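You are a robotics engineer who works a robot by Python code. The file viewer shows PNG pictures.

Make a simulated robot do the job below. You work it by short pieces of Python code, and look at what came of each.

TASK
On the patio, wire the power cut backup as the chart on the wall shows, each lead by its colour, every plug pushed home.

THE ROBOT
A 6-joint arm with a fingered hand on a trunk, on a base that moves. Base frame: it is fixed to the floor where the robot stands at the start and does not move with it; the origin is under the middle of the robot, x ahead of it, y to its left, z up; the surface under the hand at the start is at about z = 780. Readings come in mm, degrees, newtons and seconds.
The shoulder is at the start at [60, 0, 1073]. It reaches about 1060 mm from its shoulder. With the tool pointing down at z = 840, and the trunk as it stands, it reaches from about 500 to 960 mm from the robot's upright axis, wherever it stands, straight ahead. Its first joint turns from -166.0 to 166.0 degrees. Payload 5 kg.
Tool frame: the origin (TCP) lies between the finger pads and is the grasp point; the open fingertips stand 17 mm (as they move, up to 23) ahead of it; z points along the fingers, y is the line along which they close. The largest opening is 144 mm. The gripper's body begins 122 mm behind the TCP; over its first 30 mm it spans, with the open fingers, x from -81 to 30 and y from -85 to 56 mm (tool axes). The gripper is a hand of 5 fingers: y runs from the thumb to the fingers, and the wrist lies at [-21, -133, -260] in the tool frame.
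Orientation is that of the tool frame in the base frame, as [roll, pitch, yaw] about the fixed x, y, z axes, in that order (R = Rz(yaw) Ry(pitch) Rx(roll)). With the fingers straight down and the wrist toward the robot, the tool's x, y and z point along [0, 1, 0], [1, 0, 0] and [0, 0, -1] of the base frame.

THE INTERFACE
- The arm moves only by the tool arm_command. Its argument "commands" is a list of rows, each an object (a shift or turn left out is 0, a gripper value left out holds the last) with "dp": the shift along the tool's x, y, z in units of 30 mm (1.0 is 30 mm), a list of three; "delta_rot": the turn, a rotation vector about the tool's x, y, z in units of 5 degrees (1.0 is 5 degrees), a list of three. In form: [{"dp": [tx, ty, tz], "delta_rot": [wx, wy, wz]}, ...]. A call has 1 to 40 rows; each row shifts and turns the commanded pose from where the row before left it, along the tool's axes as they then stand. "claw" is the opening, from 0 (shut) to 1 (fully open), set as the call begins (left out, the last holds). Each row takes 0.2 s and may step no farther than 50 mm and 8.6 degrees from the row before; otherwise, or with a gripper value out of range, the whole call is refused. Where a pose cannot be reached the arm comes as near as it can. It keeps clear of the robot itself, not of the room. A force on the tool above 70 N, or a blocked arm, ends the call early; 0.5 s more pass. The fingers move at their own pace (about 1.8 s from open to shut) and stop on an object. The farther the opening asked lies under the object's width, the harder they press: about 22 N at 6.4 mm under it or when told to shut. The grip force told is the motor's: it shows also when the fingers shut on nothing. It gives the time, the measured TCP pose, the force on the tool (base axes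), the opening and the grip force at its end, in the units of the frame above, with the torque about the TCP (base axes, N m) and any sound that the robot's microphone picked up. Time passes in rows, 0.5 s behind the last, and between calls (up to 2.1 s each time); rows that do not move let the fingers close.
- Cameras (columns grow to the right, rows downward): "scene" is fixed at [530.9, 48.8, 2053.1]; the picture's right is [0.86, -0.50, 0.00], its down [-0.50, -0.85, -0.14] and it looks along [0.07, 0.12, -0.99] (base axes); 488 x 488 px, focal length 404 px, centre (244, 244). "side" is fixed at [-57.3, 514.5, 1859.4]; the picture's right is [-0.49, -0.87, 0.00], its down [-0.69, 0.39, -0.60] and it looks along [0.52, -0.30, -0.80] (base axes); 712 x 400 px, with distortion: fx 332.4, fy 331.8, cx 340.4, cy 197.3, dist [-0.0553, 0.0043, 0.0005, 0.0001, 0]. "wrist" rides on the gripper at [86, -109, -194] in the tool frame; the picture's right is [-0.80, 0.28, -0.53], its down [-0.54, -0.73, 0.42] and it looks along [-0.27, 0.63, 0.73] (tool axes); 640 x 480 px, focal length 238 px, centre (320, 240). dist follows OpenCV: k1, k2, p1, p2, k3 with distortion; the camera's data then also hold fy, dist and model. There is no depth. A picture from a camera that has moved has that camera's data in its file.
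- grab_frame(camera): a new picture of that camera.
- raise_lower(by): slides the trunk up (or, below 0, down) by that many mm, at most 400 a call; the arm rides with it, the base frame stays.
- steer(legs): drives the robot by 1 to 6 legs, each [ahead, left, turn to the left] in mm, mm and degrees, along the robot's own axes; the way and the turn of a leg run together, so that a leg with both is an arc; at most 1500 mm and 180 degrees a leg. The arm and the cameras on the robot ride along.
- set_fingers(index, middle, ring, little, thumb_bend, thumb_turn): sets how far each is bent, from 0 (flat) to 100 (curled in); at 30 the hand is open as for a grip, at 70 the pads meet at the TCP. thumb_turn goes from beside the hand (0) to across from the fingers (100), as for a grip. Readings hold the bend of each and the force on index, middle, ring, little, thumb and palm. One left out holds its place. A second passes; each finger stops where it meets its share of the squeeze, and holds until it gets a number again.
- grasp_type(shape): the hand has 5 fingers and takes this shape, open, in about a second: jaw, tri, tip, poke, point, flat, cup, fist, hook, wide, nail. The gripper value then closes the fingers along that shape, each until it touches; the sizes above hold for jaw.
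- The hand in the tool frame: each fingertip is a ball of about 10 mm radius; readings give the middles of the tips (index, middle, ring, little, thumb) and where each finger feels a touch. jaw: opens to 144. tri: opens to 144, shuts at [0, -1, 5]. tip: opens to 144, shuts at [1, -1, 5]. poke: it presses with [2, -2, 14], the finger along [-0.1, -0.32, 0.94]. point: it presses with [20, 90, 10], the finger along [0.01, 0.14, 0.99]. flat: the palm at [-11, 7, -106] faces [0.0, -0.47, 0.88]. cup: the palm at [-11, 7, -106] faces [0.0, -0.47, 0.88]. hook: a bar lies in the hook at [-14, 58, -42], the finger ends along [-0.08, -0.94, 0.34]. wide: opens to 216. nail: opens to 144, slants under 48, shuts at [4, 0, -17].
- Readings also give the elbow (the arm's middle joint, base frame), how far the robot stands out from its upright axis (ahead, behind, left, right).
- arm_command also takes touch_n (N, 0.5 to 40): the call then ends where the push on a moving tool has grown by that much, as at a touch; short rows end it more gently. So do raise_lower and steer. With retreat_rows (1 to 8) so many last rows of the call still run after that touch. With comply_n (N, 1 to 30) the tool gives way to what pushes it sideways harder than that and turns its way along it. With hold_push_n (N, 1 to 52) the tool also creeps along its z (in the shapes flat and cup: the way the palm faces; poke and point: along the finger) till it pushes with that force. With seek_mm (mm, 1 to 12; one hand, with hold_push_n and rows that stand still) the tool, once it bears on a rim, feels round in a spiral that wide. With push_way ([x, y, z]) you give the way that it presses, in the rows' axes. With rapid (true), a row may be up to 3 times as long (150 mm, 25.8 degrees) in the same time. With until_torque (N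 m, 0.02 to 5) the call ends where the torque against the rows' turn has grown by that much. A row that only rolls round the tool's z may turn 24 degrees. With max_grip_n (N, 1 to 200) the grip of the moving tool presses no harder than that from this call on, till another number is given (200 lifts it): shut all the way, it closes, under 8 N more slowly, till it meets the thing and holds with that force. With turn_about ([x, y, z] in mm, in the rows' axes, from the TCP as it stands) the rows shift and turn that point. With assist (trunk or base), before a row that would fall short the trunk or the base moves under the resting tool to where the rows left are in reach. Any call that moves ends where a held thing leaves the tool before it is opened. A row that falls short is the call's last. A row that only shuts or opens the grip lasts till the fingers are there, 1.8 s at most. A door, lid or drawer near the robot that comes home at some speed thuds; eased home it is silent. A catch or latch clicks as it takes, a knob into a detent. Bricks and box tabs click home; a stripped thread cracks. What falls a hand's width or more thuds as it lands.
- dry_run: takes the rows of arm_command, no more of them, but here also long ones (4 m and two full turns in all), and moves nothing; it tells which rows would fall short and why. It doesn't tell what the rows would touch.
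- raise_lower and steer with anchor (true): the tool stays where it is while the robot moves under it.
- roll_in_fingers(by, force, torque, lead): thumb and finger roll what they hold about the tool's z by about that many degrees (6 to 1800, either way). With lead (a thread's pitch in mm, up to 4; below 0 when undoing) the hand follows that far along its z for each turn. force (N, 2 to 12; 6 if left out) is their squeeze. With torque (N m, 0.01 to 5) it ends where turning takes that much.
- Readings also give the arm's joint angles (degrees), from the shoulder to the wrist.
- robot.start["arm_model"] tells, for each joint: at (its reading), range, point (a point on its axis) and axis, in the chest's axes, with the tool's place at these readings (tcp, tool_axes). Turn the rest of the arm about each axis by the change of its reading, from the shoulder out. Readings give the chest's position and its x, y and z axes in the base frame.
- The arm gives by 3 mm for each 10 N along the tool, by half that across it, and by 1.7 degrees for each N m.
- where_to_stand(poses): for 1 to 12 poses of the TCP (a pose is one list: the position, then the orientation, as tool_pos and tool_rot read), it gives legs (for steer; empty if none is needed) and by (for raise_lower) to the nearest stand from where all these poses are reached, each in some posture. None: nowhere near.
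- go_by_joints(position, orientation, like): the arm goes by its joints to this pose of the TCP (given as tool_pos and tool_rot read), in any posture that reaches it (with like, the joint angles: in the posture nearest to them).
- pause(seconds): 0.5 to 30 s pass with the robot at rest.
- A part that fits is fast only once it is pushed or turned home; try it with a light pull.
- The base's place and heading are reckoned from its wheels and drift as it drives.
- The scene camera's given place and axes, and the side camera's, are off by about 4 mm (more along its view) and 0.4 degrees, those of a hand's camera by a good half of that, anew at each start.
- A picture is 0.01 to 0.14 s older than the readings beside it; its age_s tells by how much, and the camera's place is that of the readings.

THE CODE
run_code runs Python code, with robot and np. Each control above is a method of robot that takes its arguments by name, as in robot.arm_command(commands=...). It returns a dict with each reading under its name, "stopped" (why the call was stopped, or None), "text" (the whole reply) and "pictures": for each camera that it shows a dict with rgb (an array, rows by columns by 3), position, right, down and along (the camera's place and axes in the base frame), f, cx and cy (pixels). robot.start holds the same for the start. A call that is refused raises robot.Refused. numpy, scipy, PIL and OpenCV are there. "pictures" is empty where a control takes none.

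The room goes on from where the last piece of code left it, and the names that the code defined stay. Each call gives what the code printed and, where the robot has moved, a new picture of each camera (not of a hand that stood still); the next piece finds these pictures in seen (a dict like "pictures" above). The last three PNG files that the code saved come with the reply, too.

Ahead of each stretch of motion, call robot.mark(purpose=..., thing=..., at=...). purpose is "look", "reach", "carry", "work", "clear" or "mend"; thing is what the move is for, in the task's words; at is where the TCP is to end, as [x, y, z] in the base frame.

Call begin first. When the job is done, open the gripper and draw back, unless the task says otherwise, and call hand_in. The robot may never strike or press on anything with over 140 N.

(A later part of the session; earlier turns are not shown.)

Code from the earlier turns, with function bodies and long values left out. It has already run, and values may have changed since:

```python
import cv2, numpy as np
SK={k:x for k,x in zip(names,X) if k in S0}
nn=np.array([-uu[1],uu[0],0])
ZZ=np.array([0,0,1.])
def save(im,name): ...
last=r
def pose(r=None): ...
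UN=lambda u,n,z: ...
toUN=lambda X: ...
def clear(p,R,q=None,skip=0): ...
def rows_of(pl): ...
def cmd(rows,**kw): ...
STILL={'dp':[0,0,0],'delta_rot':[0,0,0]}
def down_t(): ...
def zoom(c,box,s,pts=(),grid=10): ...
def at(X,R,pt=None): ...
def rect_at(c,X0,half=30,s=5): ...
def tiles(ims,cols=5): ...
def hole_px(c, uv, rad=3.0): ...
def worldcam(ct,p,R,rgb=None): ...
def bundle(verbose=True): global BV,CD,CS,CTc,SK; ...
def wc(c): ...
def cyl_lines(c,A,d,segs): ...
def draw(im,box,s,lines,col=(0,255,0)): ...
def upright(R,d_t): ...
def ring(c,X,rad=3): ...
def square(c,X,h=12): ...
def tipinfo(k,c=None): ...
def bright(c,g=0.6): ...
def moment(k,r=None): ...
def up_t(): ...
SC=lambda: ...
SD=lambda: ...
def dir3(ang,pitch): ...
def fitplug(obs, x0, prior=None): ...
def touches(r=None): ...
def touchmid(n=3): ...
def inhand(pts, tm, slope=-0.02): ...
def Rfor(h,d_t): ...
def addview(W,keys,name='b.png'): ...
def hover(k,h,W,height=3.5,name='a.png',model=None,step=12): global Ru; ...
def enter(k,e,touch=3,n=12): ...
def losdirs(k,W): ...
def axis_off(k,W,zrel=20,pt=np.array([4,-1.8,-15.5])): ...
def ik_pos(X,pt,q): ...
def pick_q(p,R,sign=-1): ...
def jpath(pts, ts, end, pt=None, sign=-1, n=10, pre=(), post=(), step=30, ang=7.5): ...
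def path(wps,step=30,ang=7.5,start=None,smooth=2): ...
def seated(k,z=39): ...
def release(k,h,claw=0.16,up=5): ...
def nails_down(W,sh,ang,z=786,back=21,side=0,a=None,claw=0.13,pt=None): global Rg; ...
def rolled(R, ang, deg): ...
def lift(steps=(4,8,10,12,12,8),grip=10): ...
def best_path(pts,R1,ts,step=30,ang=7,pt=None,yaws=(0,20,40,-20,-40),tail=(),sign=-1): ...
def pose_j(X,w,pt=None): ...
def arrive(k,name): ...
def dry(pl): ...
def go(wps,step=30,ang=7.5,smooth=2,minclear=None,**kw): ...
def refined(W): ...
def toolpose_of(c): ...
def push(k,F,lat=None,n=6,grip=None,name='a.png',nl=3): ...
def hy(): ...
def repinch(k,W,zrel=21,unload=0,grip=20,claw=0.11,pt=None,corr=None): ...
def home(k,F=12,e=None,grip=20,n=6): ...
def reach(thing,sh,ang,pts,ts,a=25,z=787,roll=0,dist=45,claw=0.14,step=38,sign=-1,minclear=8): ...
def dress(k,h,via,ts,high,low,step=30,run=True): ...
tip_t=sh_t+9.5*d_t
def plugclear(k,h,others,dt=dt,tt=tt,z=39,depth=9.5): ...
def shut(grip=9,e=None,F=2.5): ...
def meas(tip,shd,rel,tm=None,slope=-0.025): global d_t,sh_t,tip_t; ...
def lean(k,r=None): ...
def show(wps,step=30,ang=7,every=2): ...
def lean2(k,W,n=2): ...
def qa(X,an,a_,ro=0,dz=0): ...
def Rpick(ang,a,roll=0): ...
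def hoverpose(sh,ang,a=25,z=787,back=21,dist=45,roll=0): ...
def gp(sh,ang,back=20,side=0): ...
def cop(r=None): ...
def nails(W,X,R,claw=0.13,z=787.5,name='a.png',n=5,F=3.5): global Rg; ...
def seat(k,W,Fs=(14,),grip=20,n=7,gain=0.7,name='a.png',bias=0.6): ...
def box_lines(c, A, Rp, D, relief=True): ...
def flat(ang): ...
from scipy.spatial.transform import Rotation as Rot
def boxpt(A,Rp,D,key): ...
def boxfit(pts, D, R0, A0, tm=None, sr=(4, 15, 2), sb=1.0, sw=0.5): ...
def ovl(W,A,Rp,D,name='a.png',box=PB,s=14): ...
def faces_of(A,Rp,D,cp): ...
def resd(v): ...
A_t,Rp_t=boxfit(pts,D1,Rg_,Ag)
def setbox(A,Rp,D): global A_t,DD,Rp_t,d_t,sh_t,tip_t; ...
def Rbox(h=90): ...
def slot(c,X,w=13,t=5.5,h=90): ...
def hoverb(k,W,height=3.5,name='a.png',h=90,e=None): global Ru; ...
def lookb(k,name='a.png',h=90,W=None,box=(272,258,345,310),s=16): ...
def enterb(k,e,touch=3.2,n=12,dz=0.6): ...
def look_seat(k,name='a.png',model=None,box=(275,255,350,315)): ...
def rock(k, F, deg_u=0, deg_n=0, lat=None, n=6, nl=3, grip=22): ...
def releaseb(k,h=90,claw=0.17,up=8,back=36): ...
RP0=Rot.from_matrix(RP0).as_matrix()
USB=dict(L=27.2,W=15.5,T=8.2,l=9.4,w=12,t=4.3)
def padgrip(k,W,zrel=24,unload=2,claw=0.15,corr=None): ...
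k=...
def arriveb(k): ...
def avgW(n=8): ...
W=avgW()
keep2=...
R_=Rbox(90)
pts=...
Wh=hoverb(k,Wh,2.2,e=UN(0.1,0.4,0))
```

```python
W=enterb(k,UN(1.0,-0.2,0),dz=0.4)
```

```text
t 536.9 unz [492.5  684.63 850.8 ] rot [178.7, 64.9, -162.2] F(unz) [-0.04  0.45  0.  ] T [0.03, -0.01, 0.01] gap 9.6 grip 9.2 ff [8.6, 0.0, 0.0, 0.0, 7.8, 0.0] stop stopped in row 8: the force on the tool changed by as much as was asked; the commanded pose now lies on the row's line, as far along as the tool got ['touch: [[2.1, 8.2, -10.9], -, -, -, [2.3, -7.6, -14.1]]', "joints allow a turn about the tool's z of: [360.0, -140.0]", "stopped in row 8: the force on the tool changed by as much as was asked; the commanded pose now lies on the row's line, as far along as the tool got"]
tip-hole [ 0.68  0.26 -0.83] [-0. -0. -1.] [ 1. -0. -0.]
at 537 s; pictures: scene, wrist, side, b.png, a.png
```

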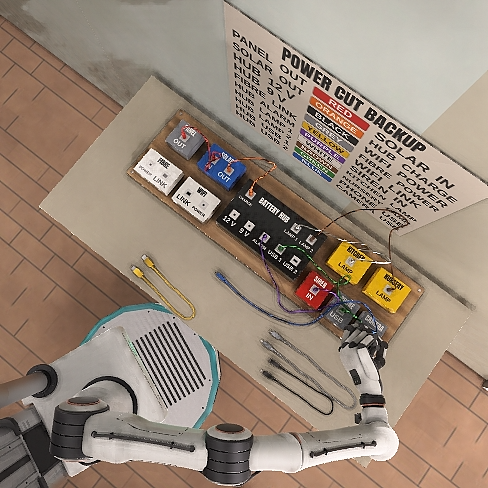

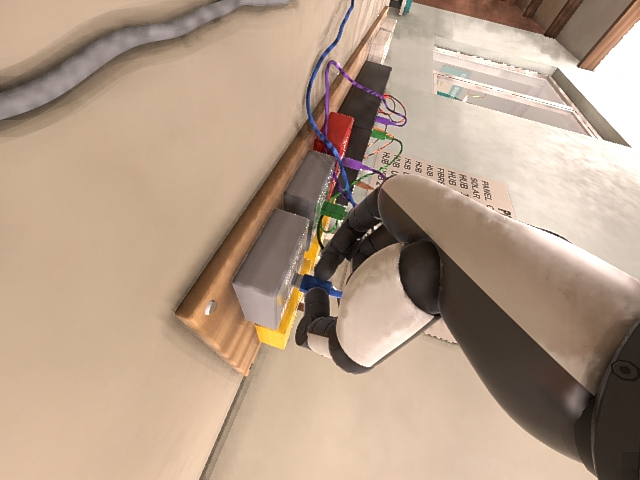

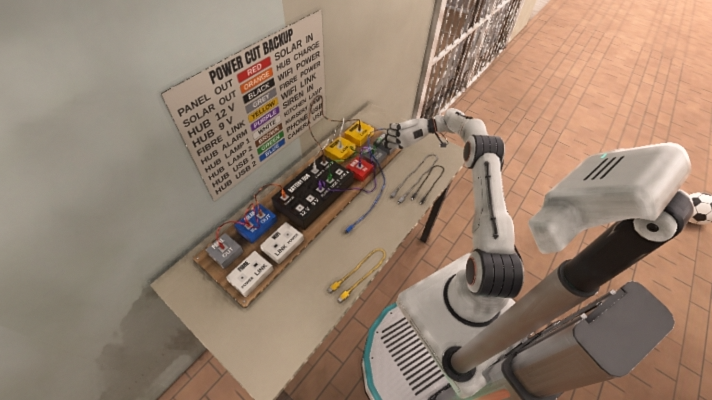

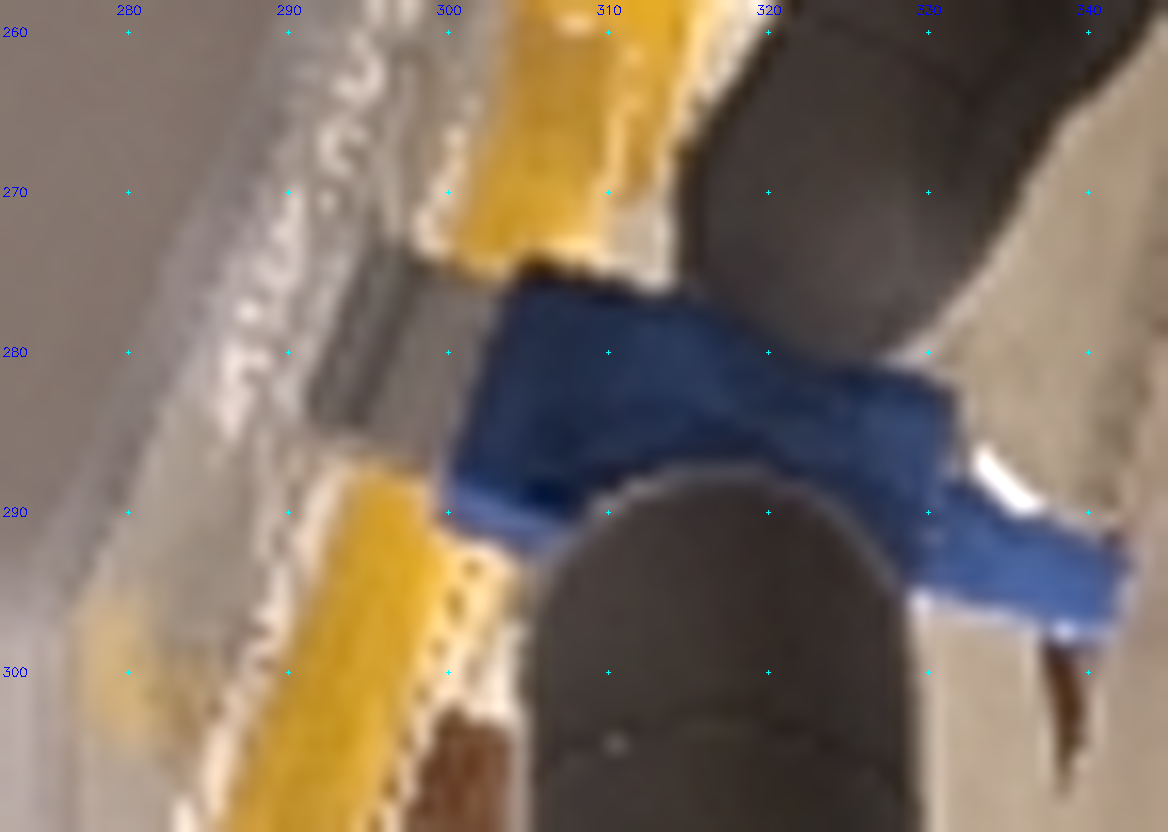

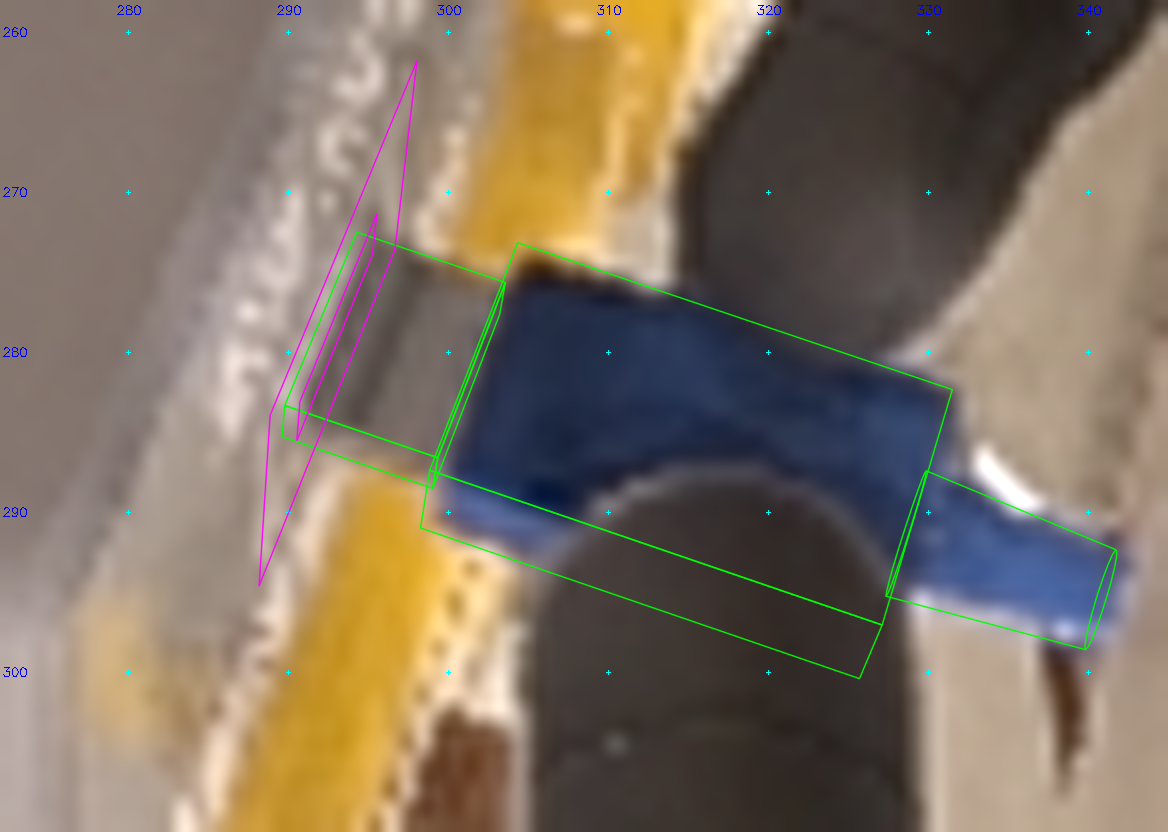

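```python
W=avgW()
pts=[(('tip',-1,1),(295.3,272.9)),(('tip',1,-1),(290.7,285.0)),(('front',-1,1),(305,273.5)),(('front',1,1),(299.9,287.7)),(('front',1,-1),(299.2,290.3)),(('rear',-1,1),(332.2,282.4)),(('rel',0,0),(341.8,295.3))]
for sb in (0.8,3):
    setbox(*boxfit(pts,USB,RP0@Rot.from_rotvec([np.radians(-10),0,0]).as_matrix(),A_t,sr=(5,6,2.5),sb=sb),USB); _=lookb(k,W=W,box=(278,262,345,302),s=20)
    print('thumb top edge',boxpt(A_t,Rp_t,USB,('front',1,1))-17*Rp_t[:,0],'index bottom edge',boxpt(A_t,Rp_t,USB,('front',-1,-1))-17*Rp_t[:,0],'index top',boxpt(A_t,Rp_t,USB,('front',-1,1))-17*Rp_t[:,0])
print(last['fingertips'])
```

```text
A [17.17 -0.2  -3.95] d [ 0.9  -0.    0.43] pitch 25.4 w [-0.05 -0.99  0.1 ] drot [0.91 2.44 0.42] sig [0.35 0.47 0.8  2.71 2.27 0.94] grip in plug [-17.19  -0.59   1.24] 
res [-0.37 -1.42 -0.32  0.59  0.47 -1.2  -0.71  0.    0.2   1.4   0.84 -0.54  0.24  0.05 -1.17  1.54  0.18  0.41  0.17]
tip-hole [ 0.61 -0.39  0.04] [-0.01  0.01 -1.  ] [ 1.    0.06 -0.01]
thumb top edge [  3.19  -8.3  -14.2 ] index bottom edge [ 0.44  7.99 -8.31] index top [  3.94   7.12 -15.67]
A [16.6   0.57 -2.53] d [ 0.91 -0.    0.42] pitch 25.1 w [-0.05 -0.99  0.1 ] drot [0.72 2.13 0.43] sig [0.44 0.6  1.04 2.71 2.3  0.95] grip in plug [-17.27   0.01   2.93] 
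res [-0.13 -1.15 -0.03  0.62  0.55 -0.87 -0.52  0.11  0.3   1.35  0.37 -0.25 -0.51  0.11  0.02  0.98  0.14  0.35  0.17]
tip-hole [-0.08  1.12 -0.04] [-0.01 -0.   -1.  ] [ 1.    0.06 -0.01]
thumb top edge [  2.55  -7.52 -12.68] index bottom edge [-0.13  8.78 -6.81] index top [  3.33   7.88 -14.19]
[[4.4, 15.0, -14.7], [-11.1, -3.2, -83.0], [-35.5, -6.4, -93.1], [-52.2, -8.1, -100.2], [3.1, -16.5, -17.9]]
at 537 s; pictures: b.png, a.png
```

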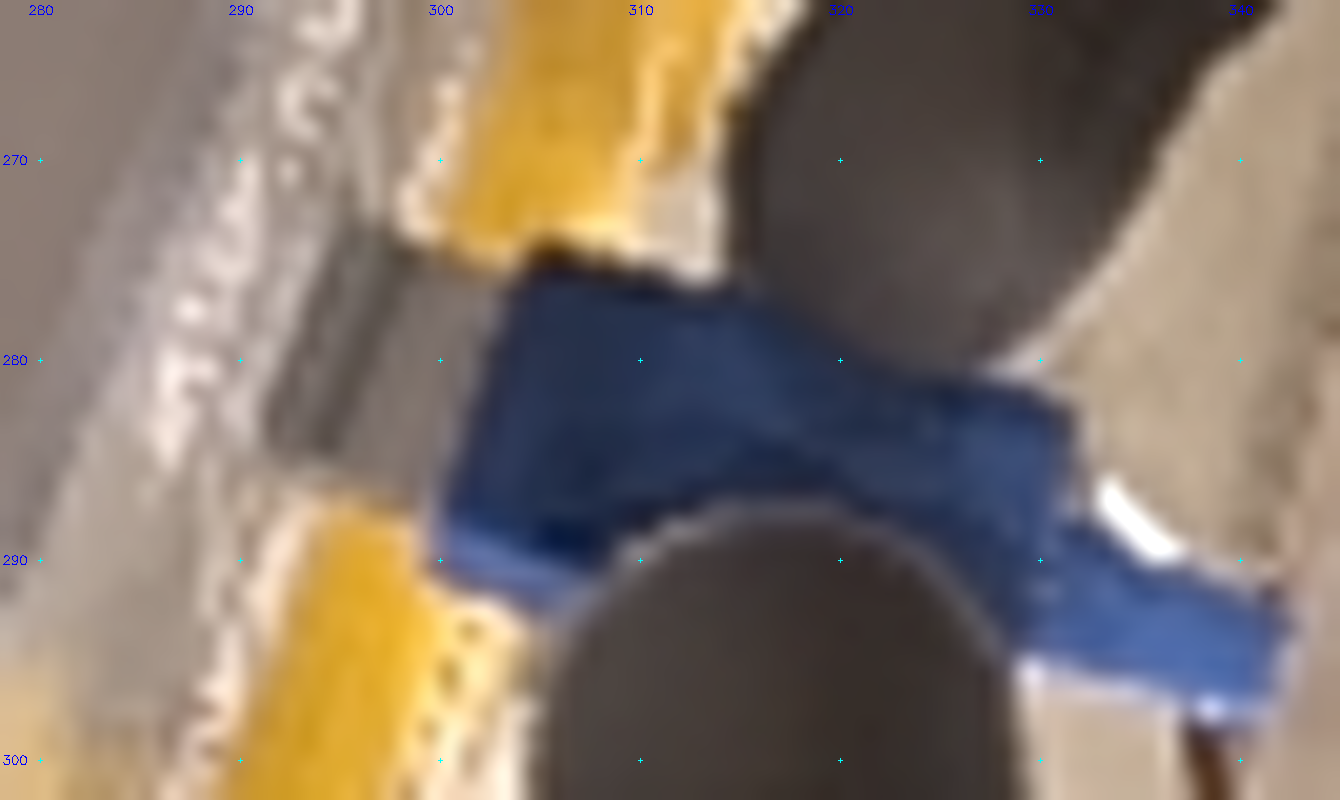

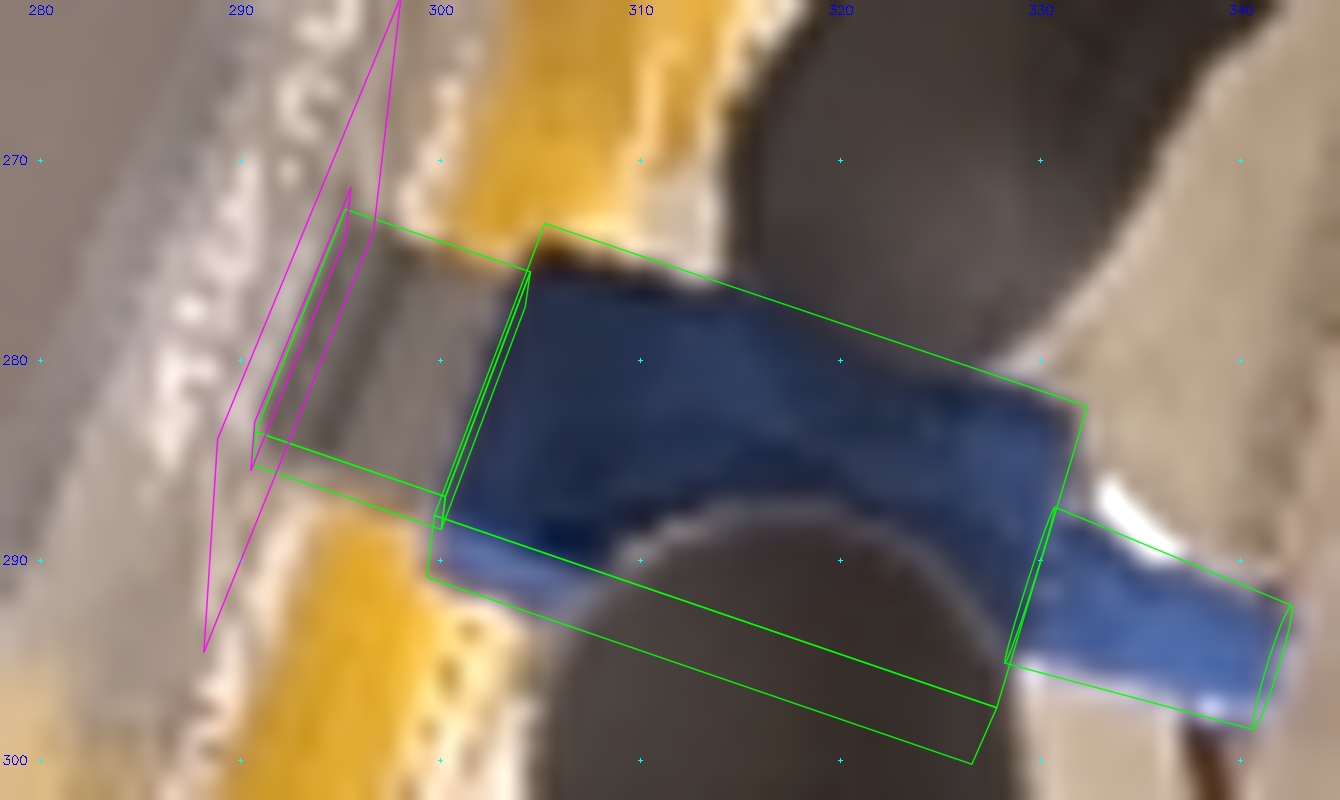

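```python
def feel(k,e,yaw=0,F=1.5,n=5,extra=2):
    p,R=pose(); T=p+R@tip_t
    pl=[]
    for f in np.linspace(0,1,n+1):
        Q=Rot.from_rotvec(np.radians(yaw*min(1,f*2))*ZZ).as_matrix(); pl.append((T+Q@(p-T)+e*f,Q@R))
    cmd(rows_of(pl)+[STILL]*extra,hold_push_n=F,push_way=down_t()); return lookb(k)
setbox(*boxfit(pts,USB,RP0@Rot.from_rotvec([np.radians(-10),0,0]).as_matrix(),A_t,sr=(5,6,2.5),sb=0.8),USB)
W=feel(k,UN(-0.8,1.3,0),yaw=-5)
```

```text
A [17.17 -0.2  -3.95] d [ 0.9  -0.    0.43] pitch 25.4 w [-0.05 -0.99  0.1 ] drot [0.91 2.44 0.42] sig [0.35 0.47 0.8  2.71 2.27 0.94] grip in plug [-17.19  -0.59   1.24] 
res [-0.37 -1.42 -0.32  0.59  0.47 -1.2  -0.71  0.    0.2   1.4   0.84 -0.54  0.24  0.05 -1.17  1.54  0.18  0.41  0.17]
t 538.5 unz [493.89 685.69 849.2 ] rot [178.7, 64.8, -167.0] F(unz) [ 0.17 -0.93  1.  ] T [-0.01, 0.0, -0.02] gap 9.9 grip 6.4 ff [6.3, 0.0, 0.0, 0.0, 5.9, 0.0] stop None ['mean force: [0.53, -0.23, 1.18]', 'touch: [[3.9, 8.8, -13.4], -, -, -, [2.6, -9.7, -14.1]]', "joints allow a turn about the tool's z of: [220.0, -110.0]"]
tip-hole [ 0.38  0.16 -1.62] [-0.01  0.   -1.  ] [ 1.   -0.02 -0.01]
at 538 s; pictures: scene, wrist, side, b.png, a.png
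```

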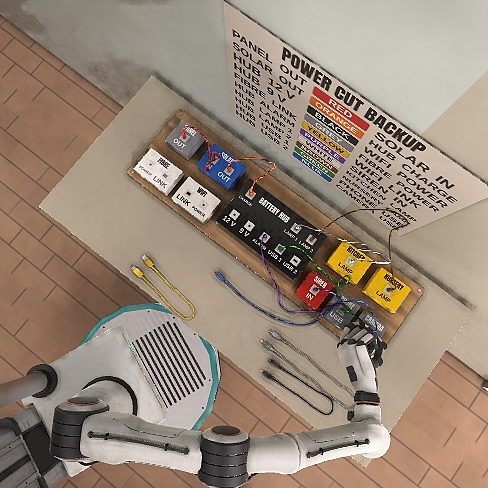

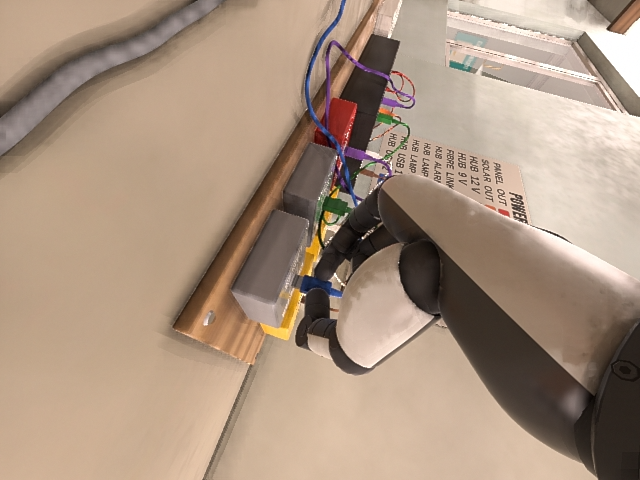

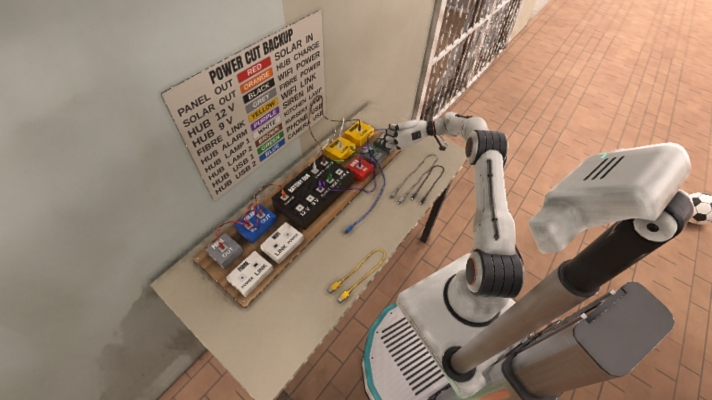

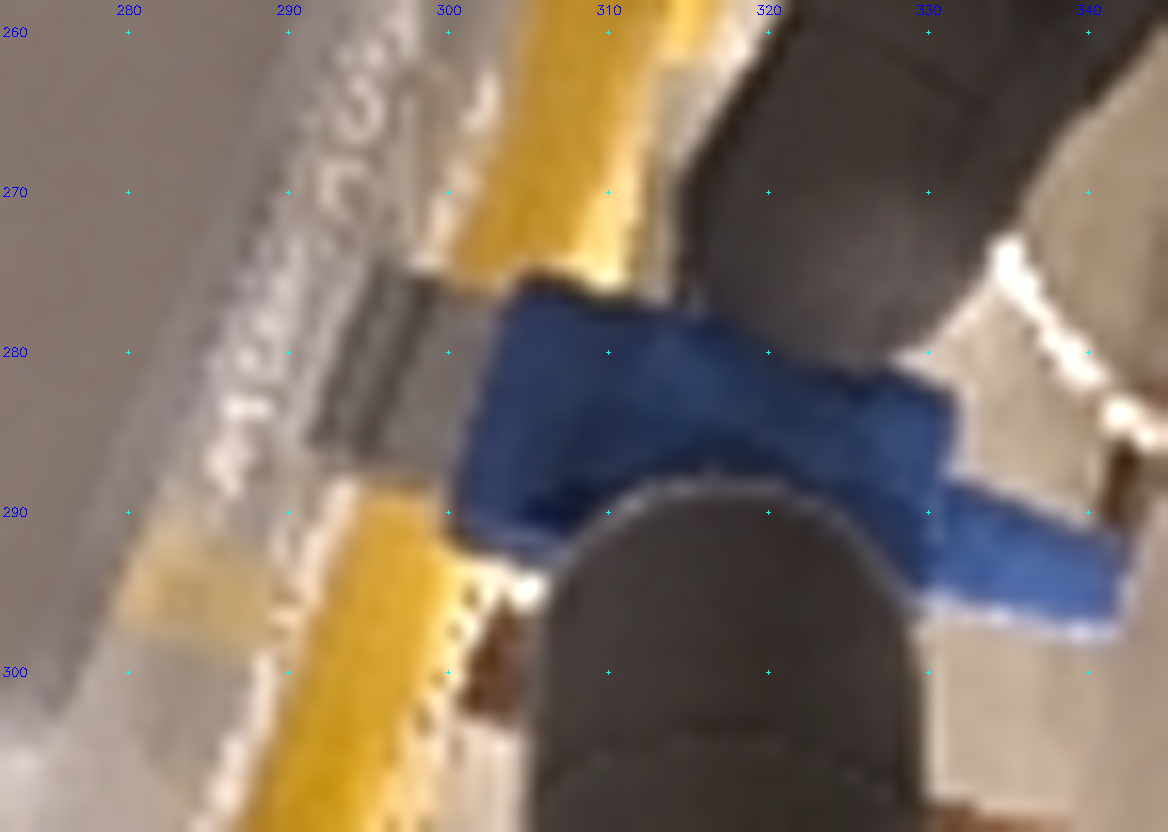

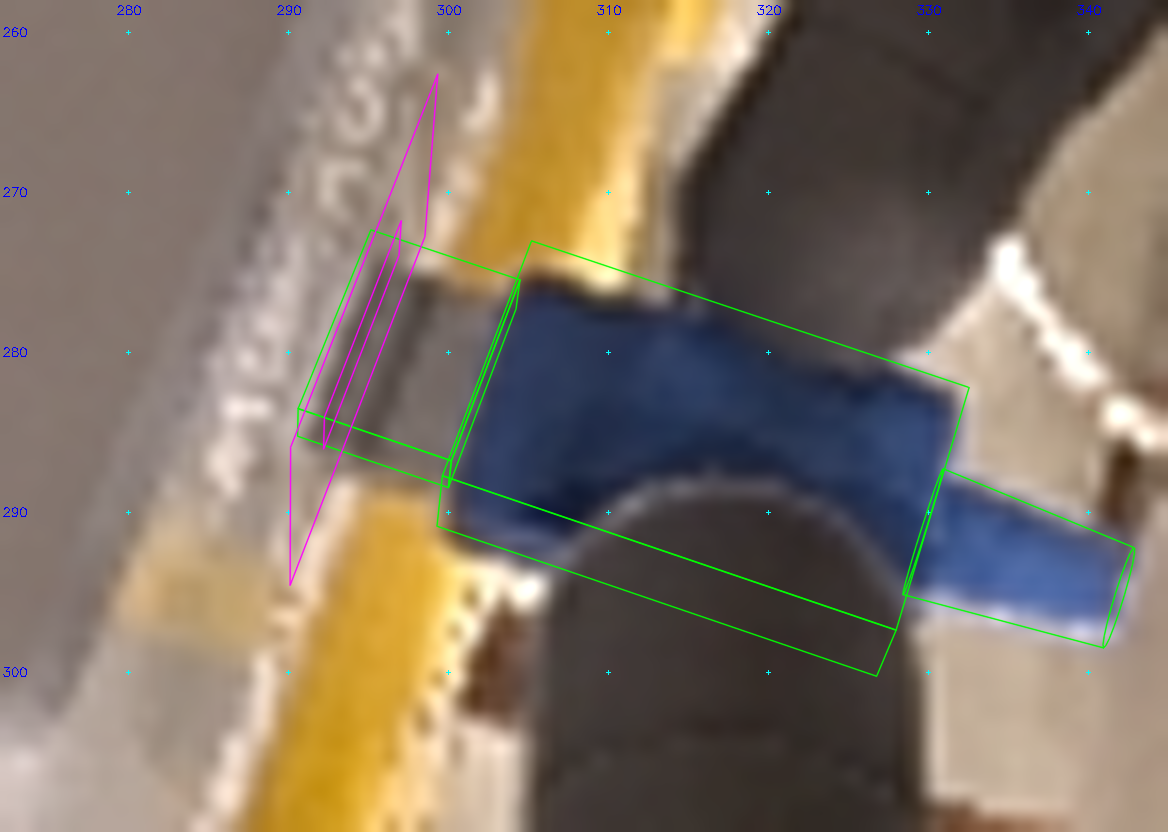

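```python
cmd([STILL]*3,hold_push_n=4,push_way=down_t()); W=lookb(k)
```

```text
t 539.5 unz [491.94 685.39 848.2 ] rot [178.7, 64.8, -167.0] F(unz) [-0.54 -0.    3.3 ] T [-0.01, 0.01, -0.02] gap 9.3 grip 13.3 ff [12.4, 0.0, 0.0, 0.0, 11.3, 0.0] stop None ['mean force: [-0.43, 0.03, 2.43]', 'touch: [[3.6, 7.6, -12.4], -, -, -, [2.1, -8.4, -13.7]]', "joints allow a turn about the tool's z of: [220.0, -110.0]"]
tip-hole [-0.54  0.49 -2.33] [-0.01  0.   -1.  ] [ 1.   -0.02 -0.01]
at 540 s; pictures: scene, wrist, side, b.png, a.png
```

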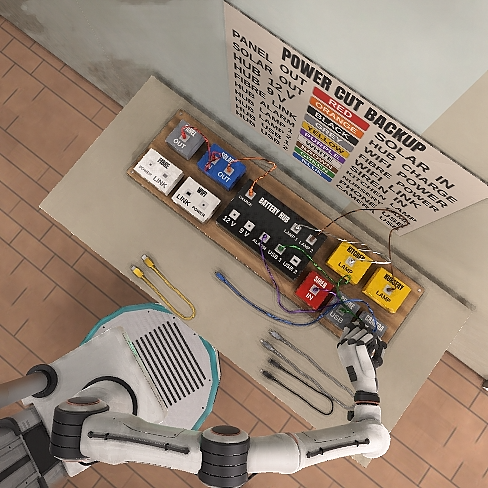

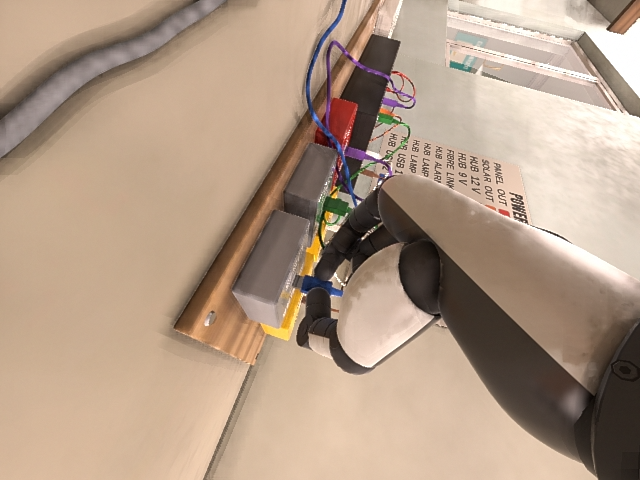

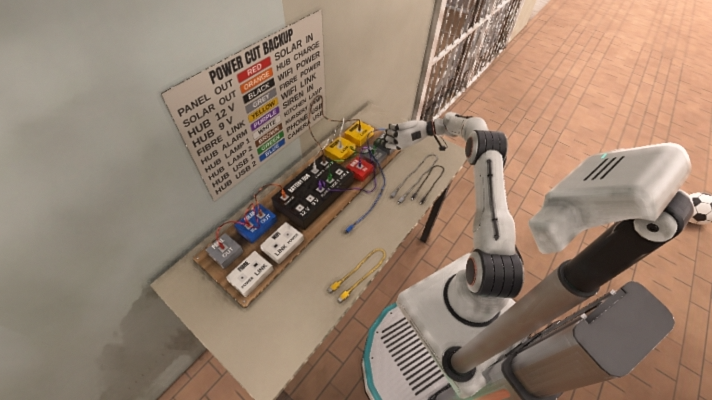

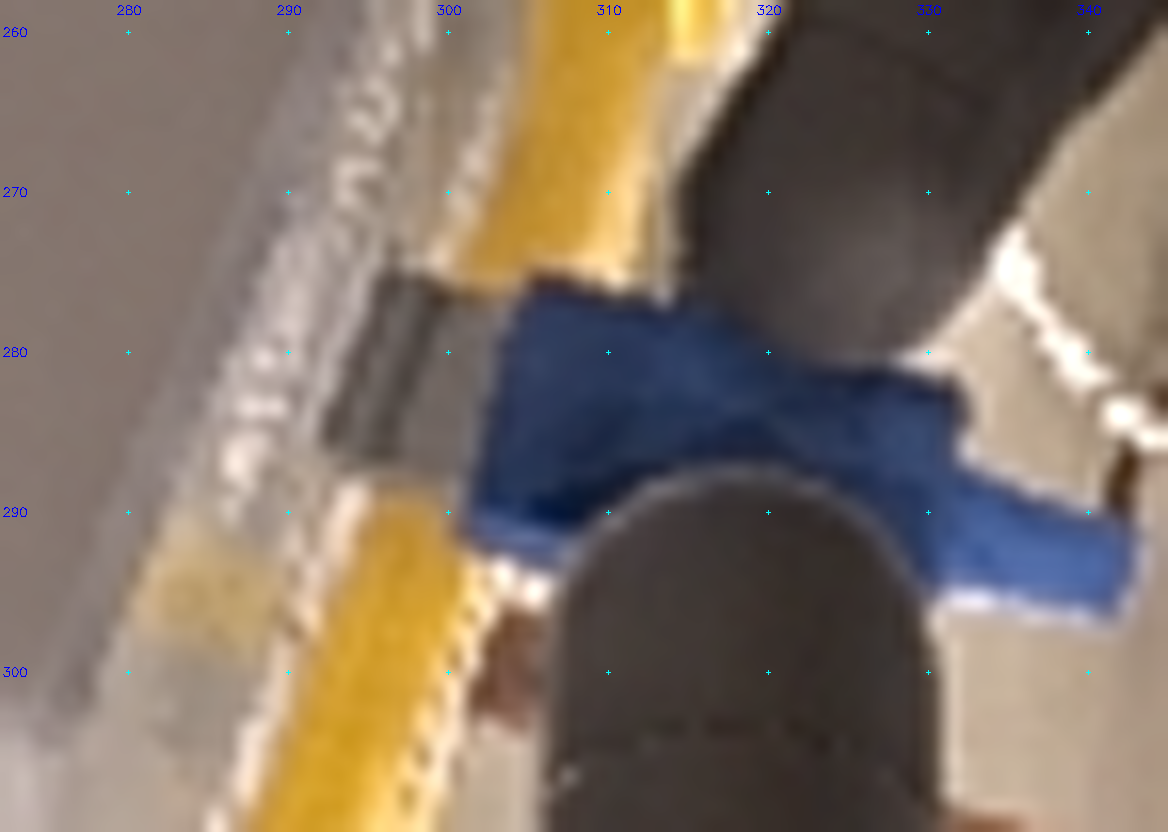

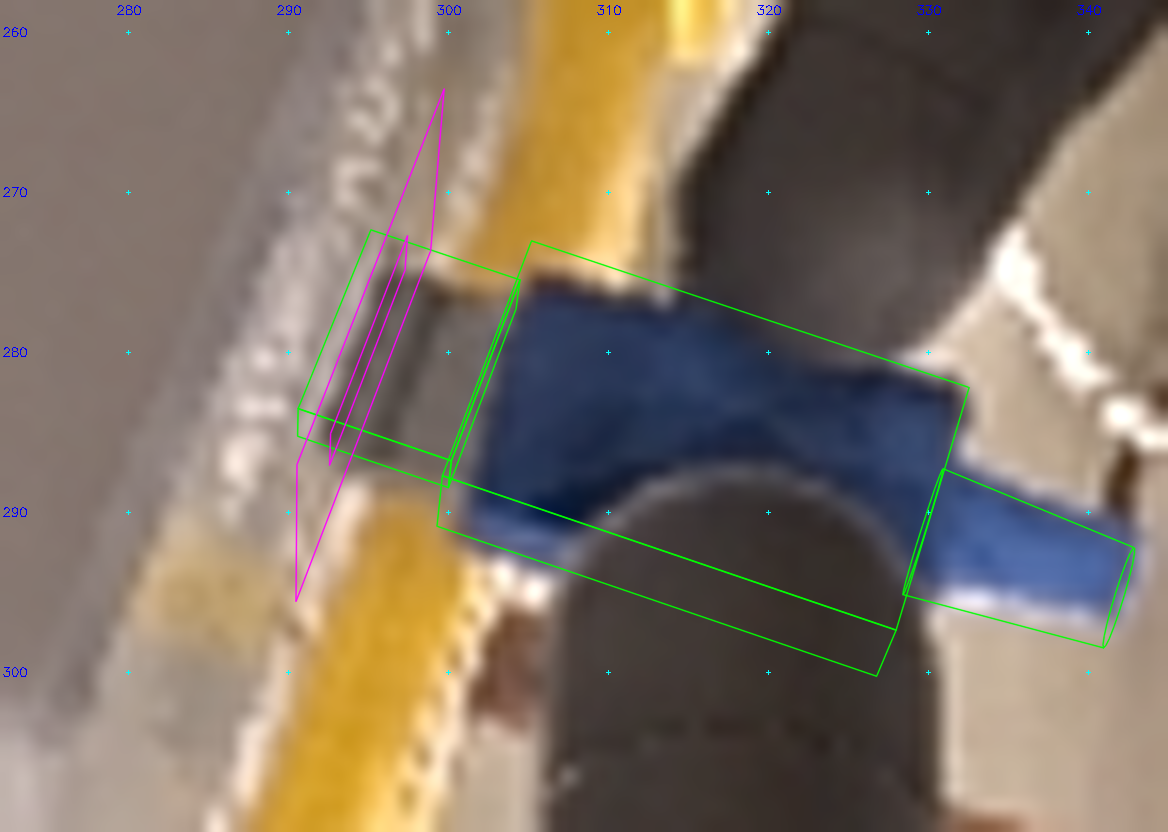

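```python
W=avgW(10); im=zoom(W,(286,268,346,304),24); im=np.clip(255*(im/255.)**0.55*1.1,0,255).astype(np.uint8); save(im,'c.png')
pts=[(('tip',-1,1),(296.0,274.4)),(('tip',1,-1),(291.7,286.3)),(('front',-1,1),(305.3,274.6)),(('front',1,1),(301.3,289.4)),(('front',1,-1),(300.7,292)),(('rear',-1,1),(332.8,281.5)),(('rel',0,0),(342.5,293.8))]
A_,R_=boxfit(pts,USB,RP0@Rot.from_rotvec([np.radians(-10),0,0]).as_matrix(),A_t,sr=(6,8,5),sb=1.5); setbox(A_,R_,USB); _=lookb(k,W=W,box=(278,262,345,302),s=20)
p,R=toolpose_of(W); print('pinch',lean2(k,W,2),'cam',toUN(wc(W)['position']-SK[k]))
```

```text
A [16.1  -0.9  -4.13] d [ 0.91 -0.08  0.4 ] pitch 23.8 w [-0.13 -0.99  0.1 ] drot [-1.47  0.19  4.74] sig [0.43 0.59 1.04 2.87 2.42 0.96] grip in plug [-15.71   0.37   2.9 ] 
res [-1.74 -1.47 -0.49  1.85  0.53 -1.43 -0.47  0.02 -0.44  0.18  1.14  0.42  1.42  0.64  0.73  1.93 -0.25  0.02  0.95]
tip-hole [ 0.9   0.33 -1.26] [ 0.07 -0.03 -1.  ] [1.   0.02 0.07]
pinch [-0.42 -2.11 23.86] cam [  79.41 -213.23   24.82]
at 540 s; pictures: c.png, b.png, a.png
```

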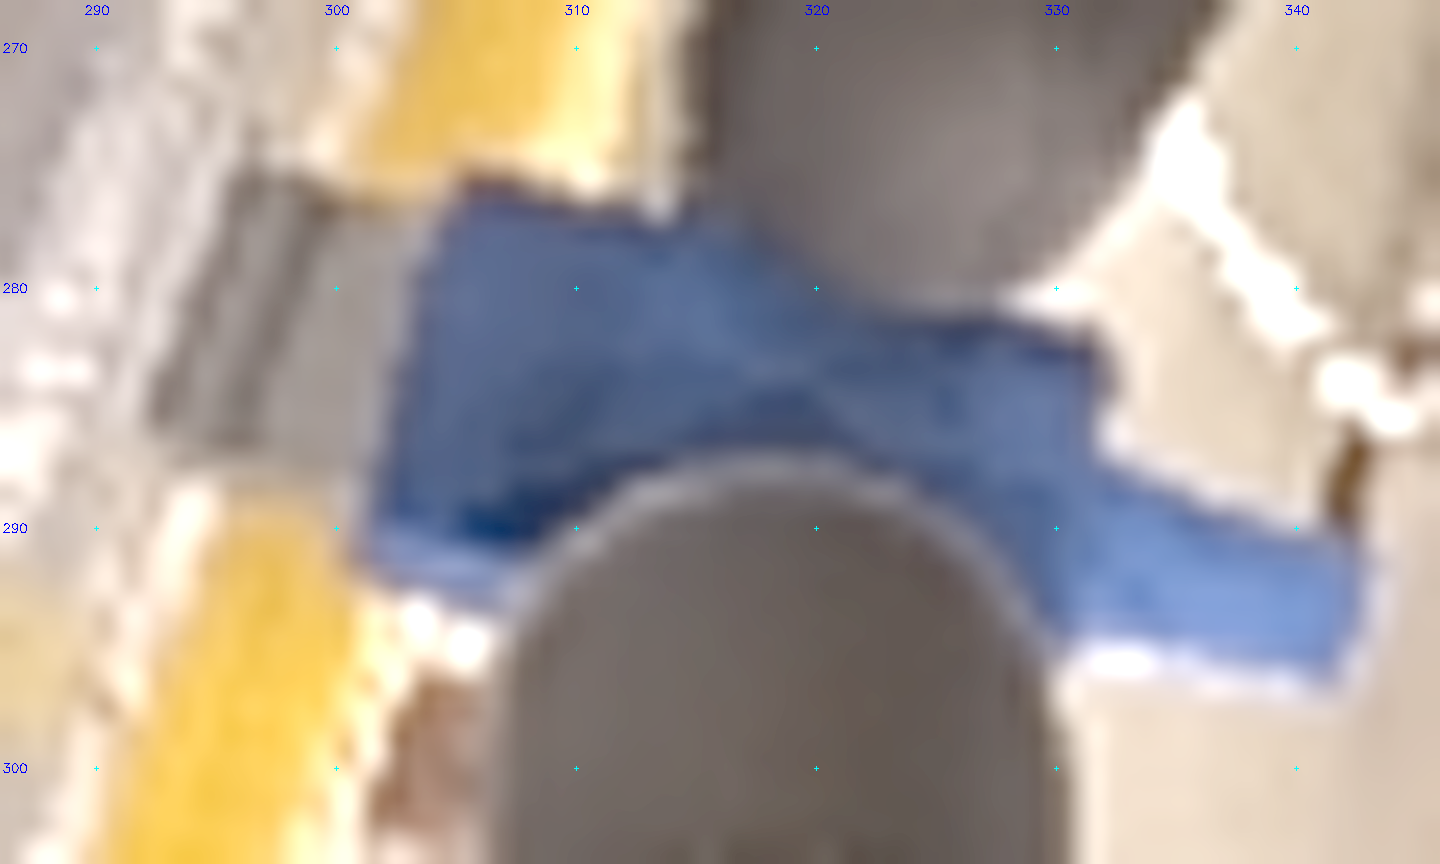

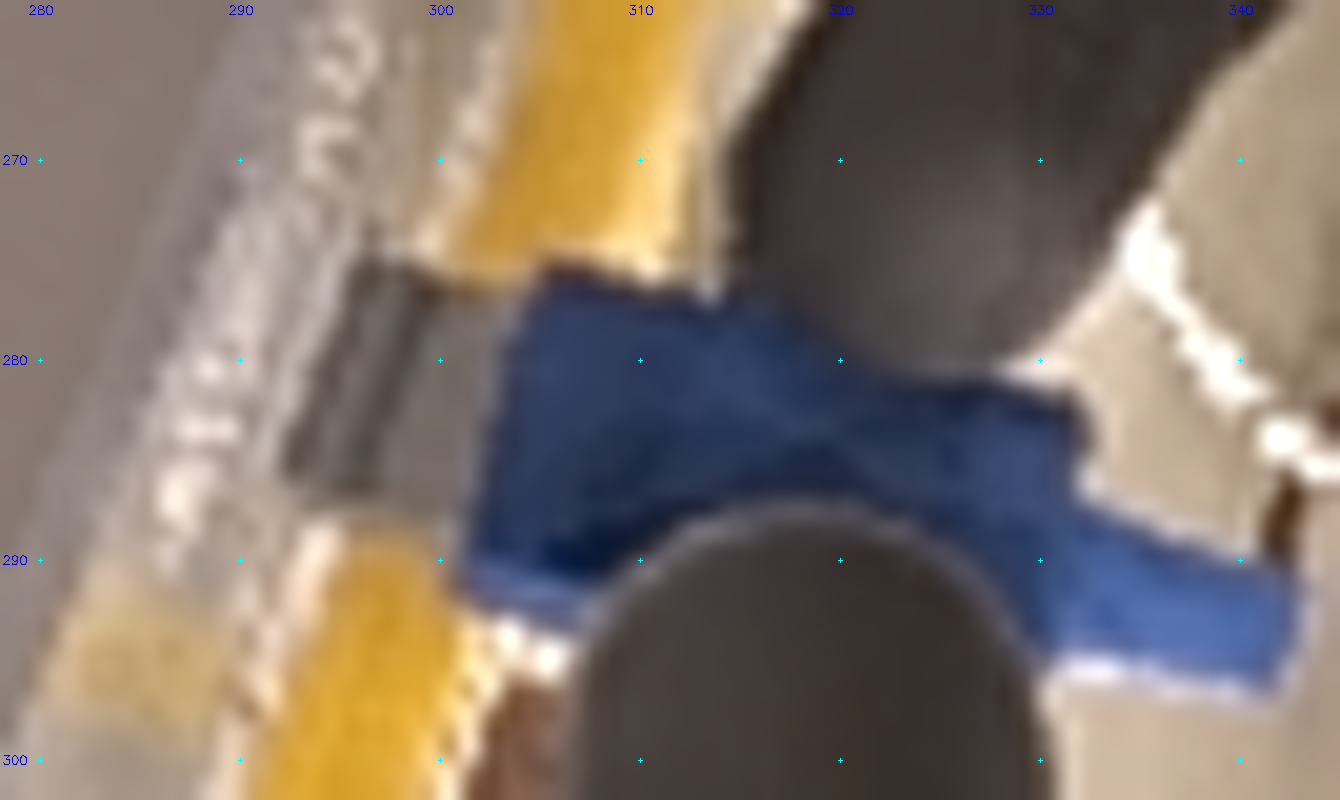

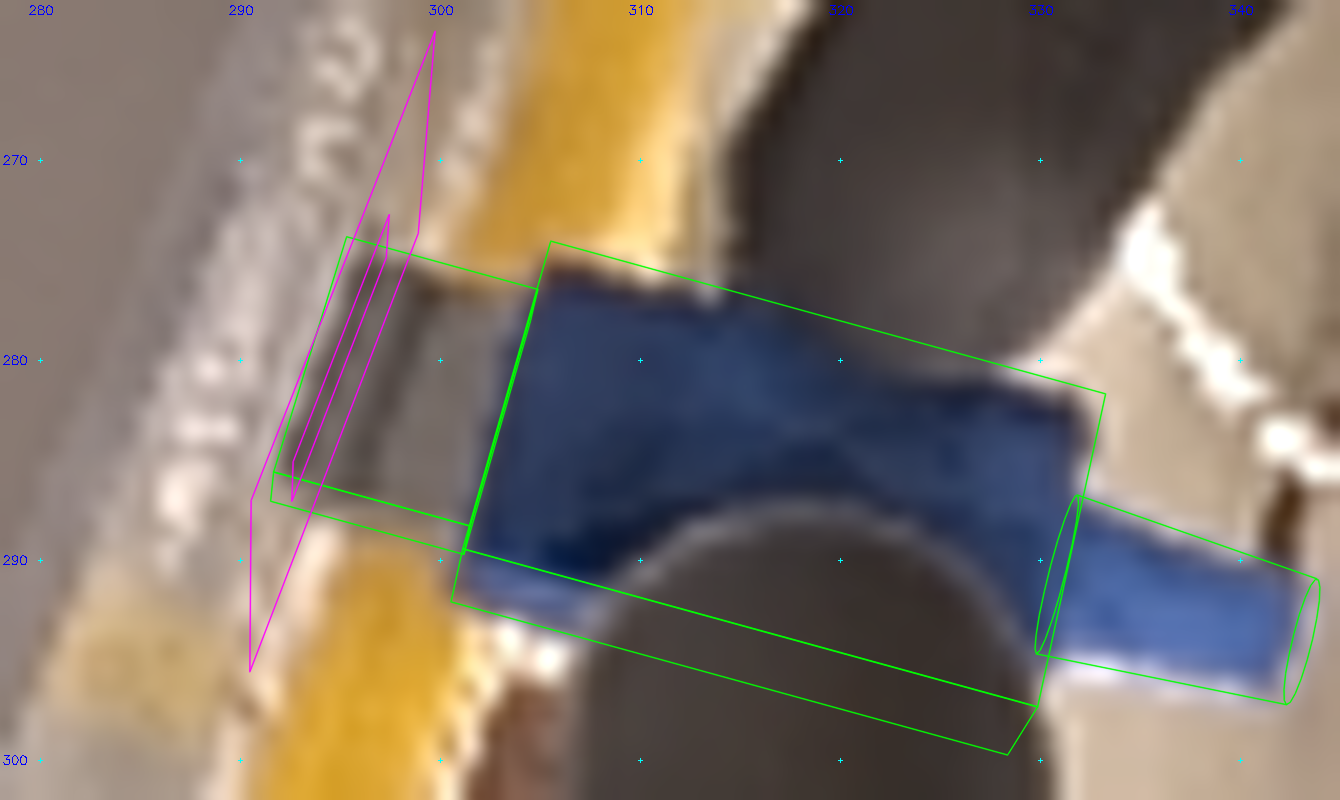

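```python
p,R=toolpose_of(W); Q=Rot.from_rotvec(np.radians(3*nn)).as_matrix(); T=p+R@tip_t
pl=path([(p+2.2*ZZ,R),(T+Q@(p-T)+UN(-1.1,-0.1,3.0),Q@R)],step=3,ang=3,start=(p,R),smooth=1)
cmd(rows_of(pl)); W=avgW(6); _=lookb(k,W=W,box=(278,262,345,302),s=20)
```

```text
t 540.6 unz [492.07 685.45 848.5 ] rot [171.7, 64.3, -173.4] F(unz) [-0.74  0.83  0.5 ] T [0.03, -0.03, 0.05] gap 8.4 grip 6.1 ff [6.3, 0.0, 0.1, 0.1, 6.1, 0.1] stop None ['touch: [[3.8, 7.9, -7.7], -, -, -, [4.0, -8.7, -10.2]]', "joints allow a turn about the tool's z of: [220.0, -120.0]"]
tip-hole [-0.63  0.97 -1.09] [ 0.02 -0.03 -1.  ] [1.   0.02 0.02]
at 541 s; pictures: scene, wrist, side, b.png, a.png
```

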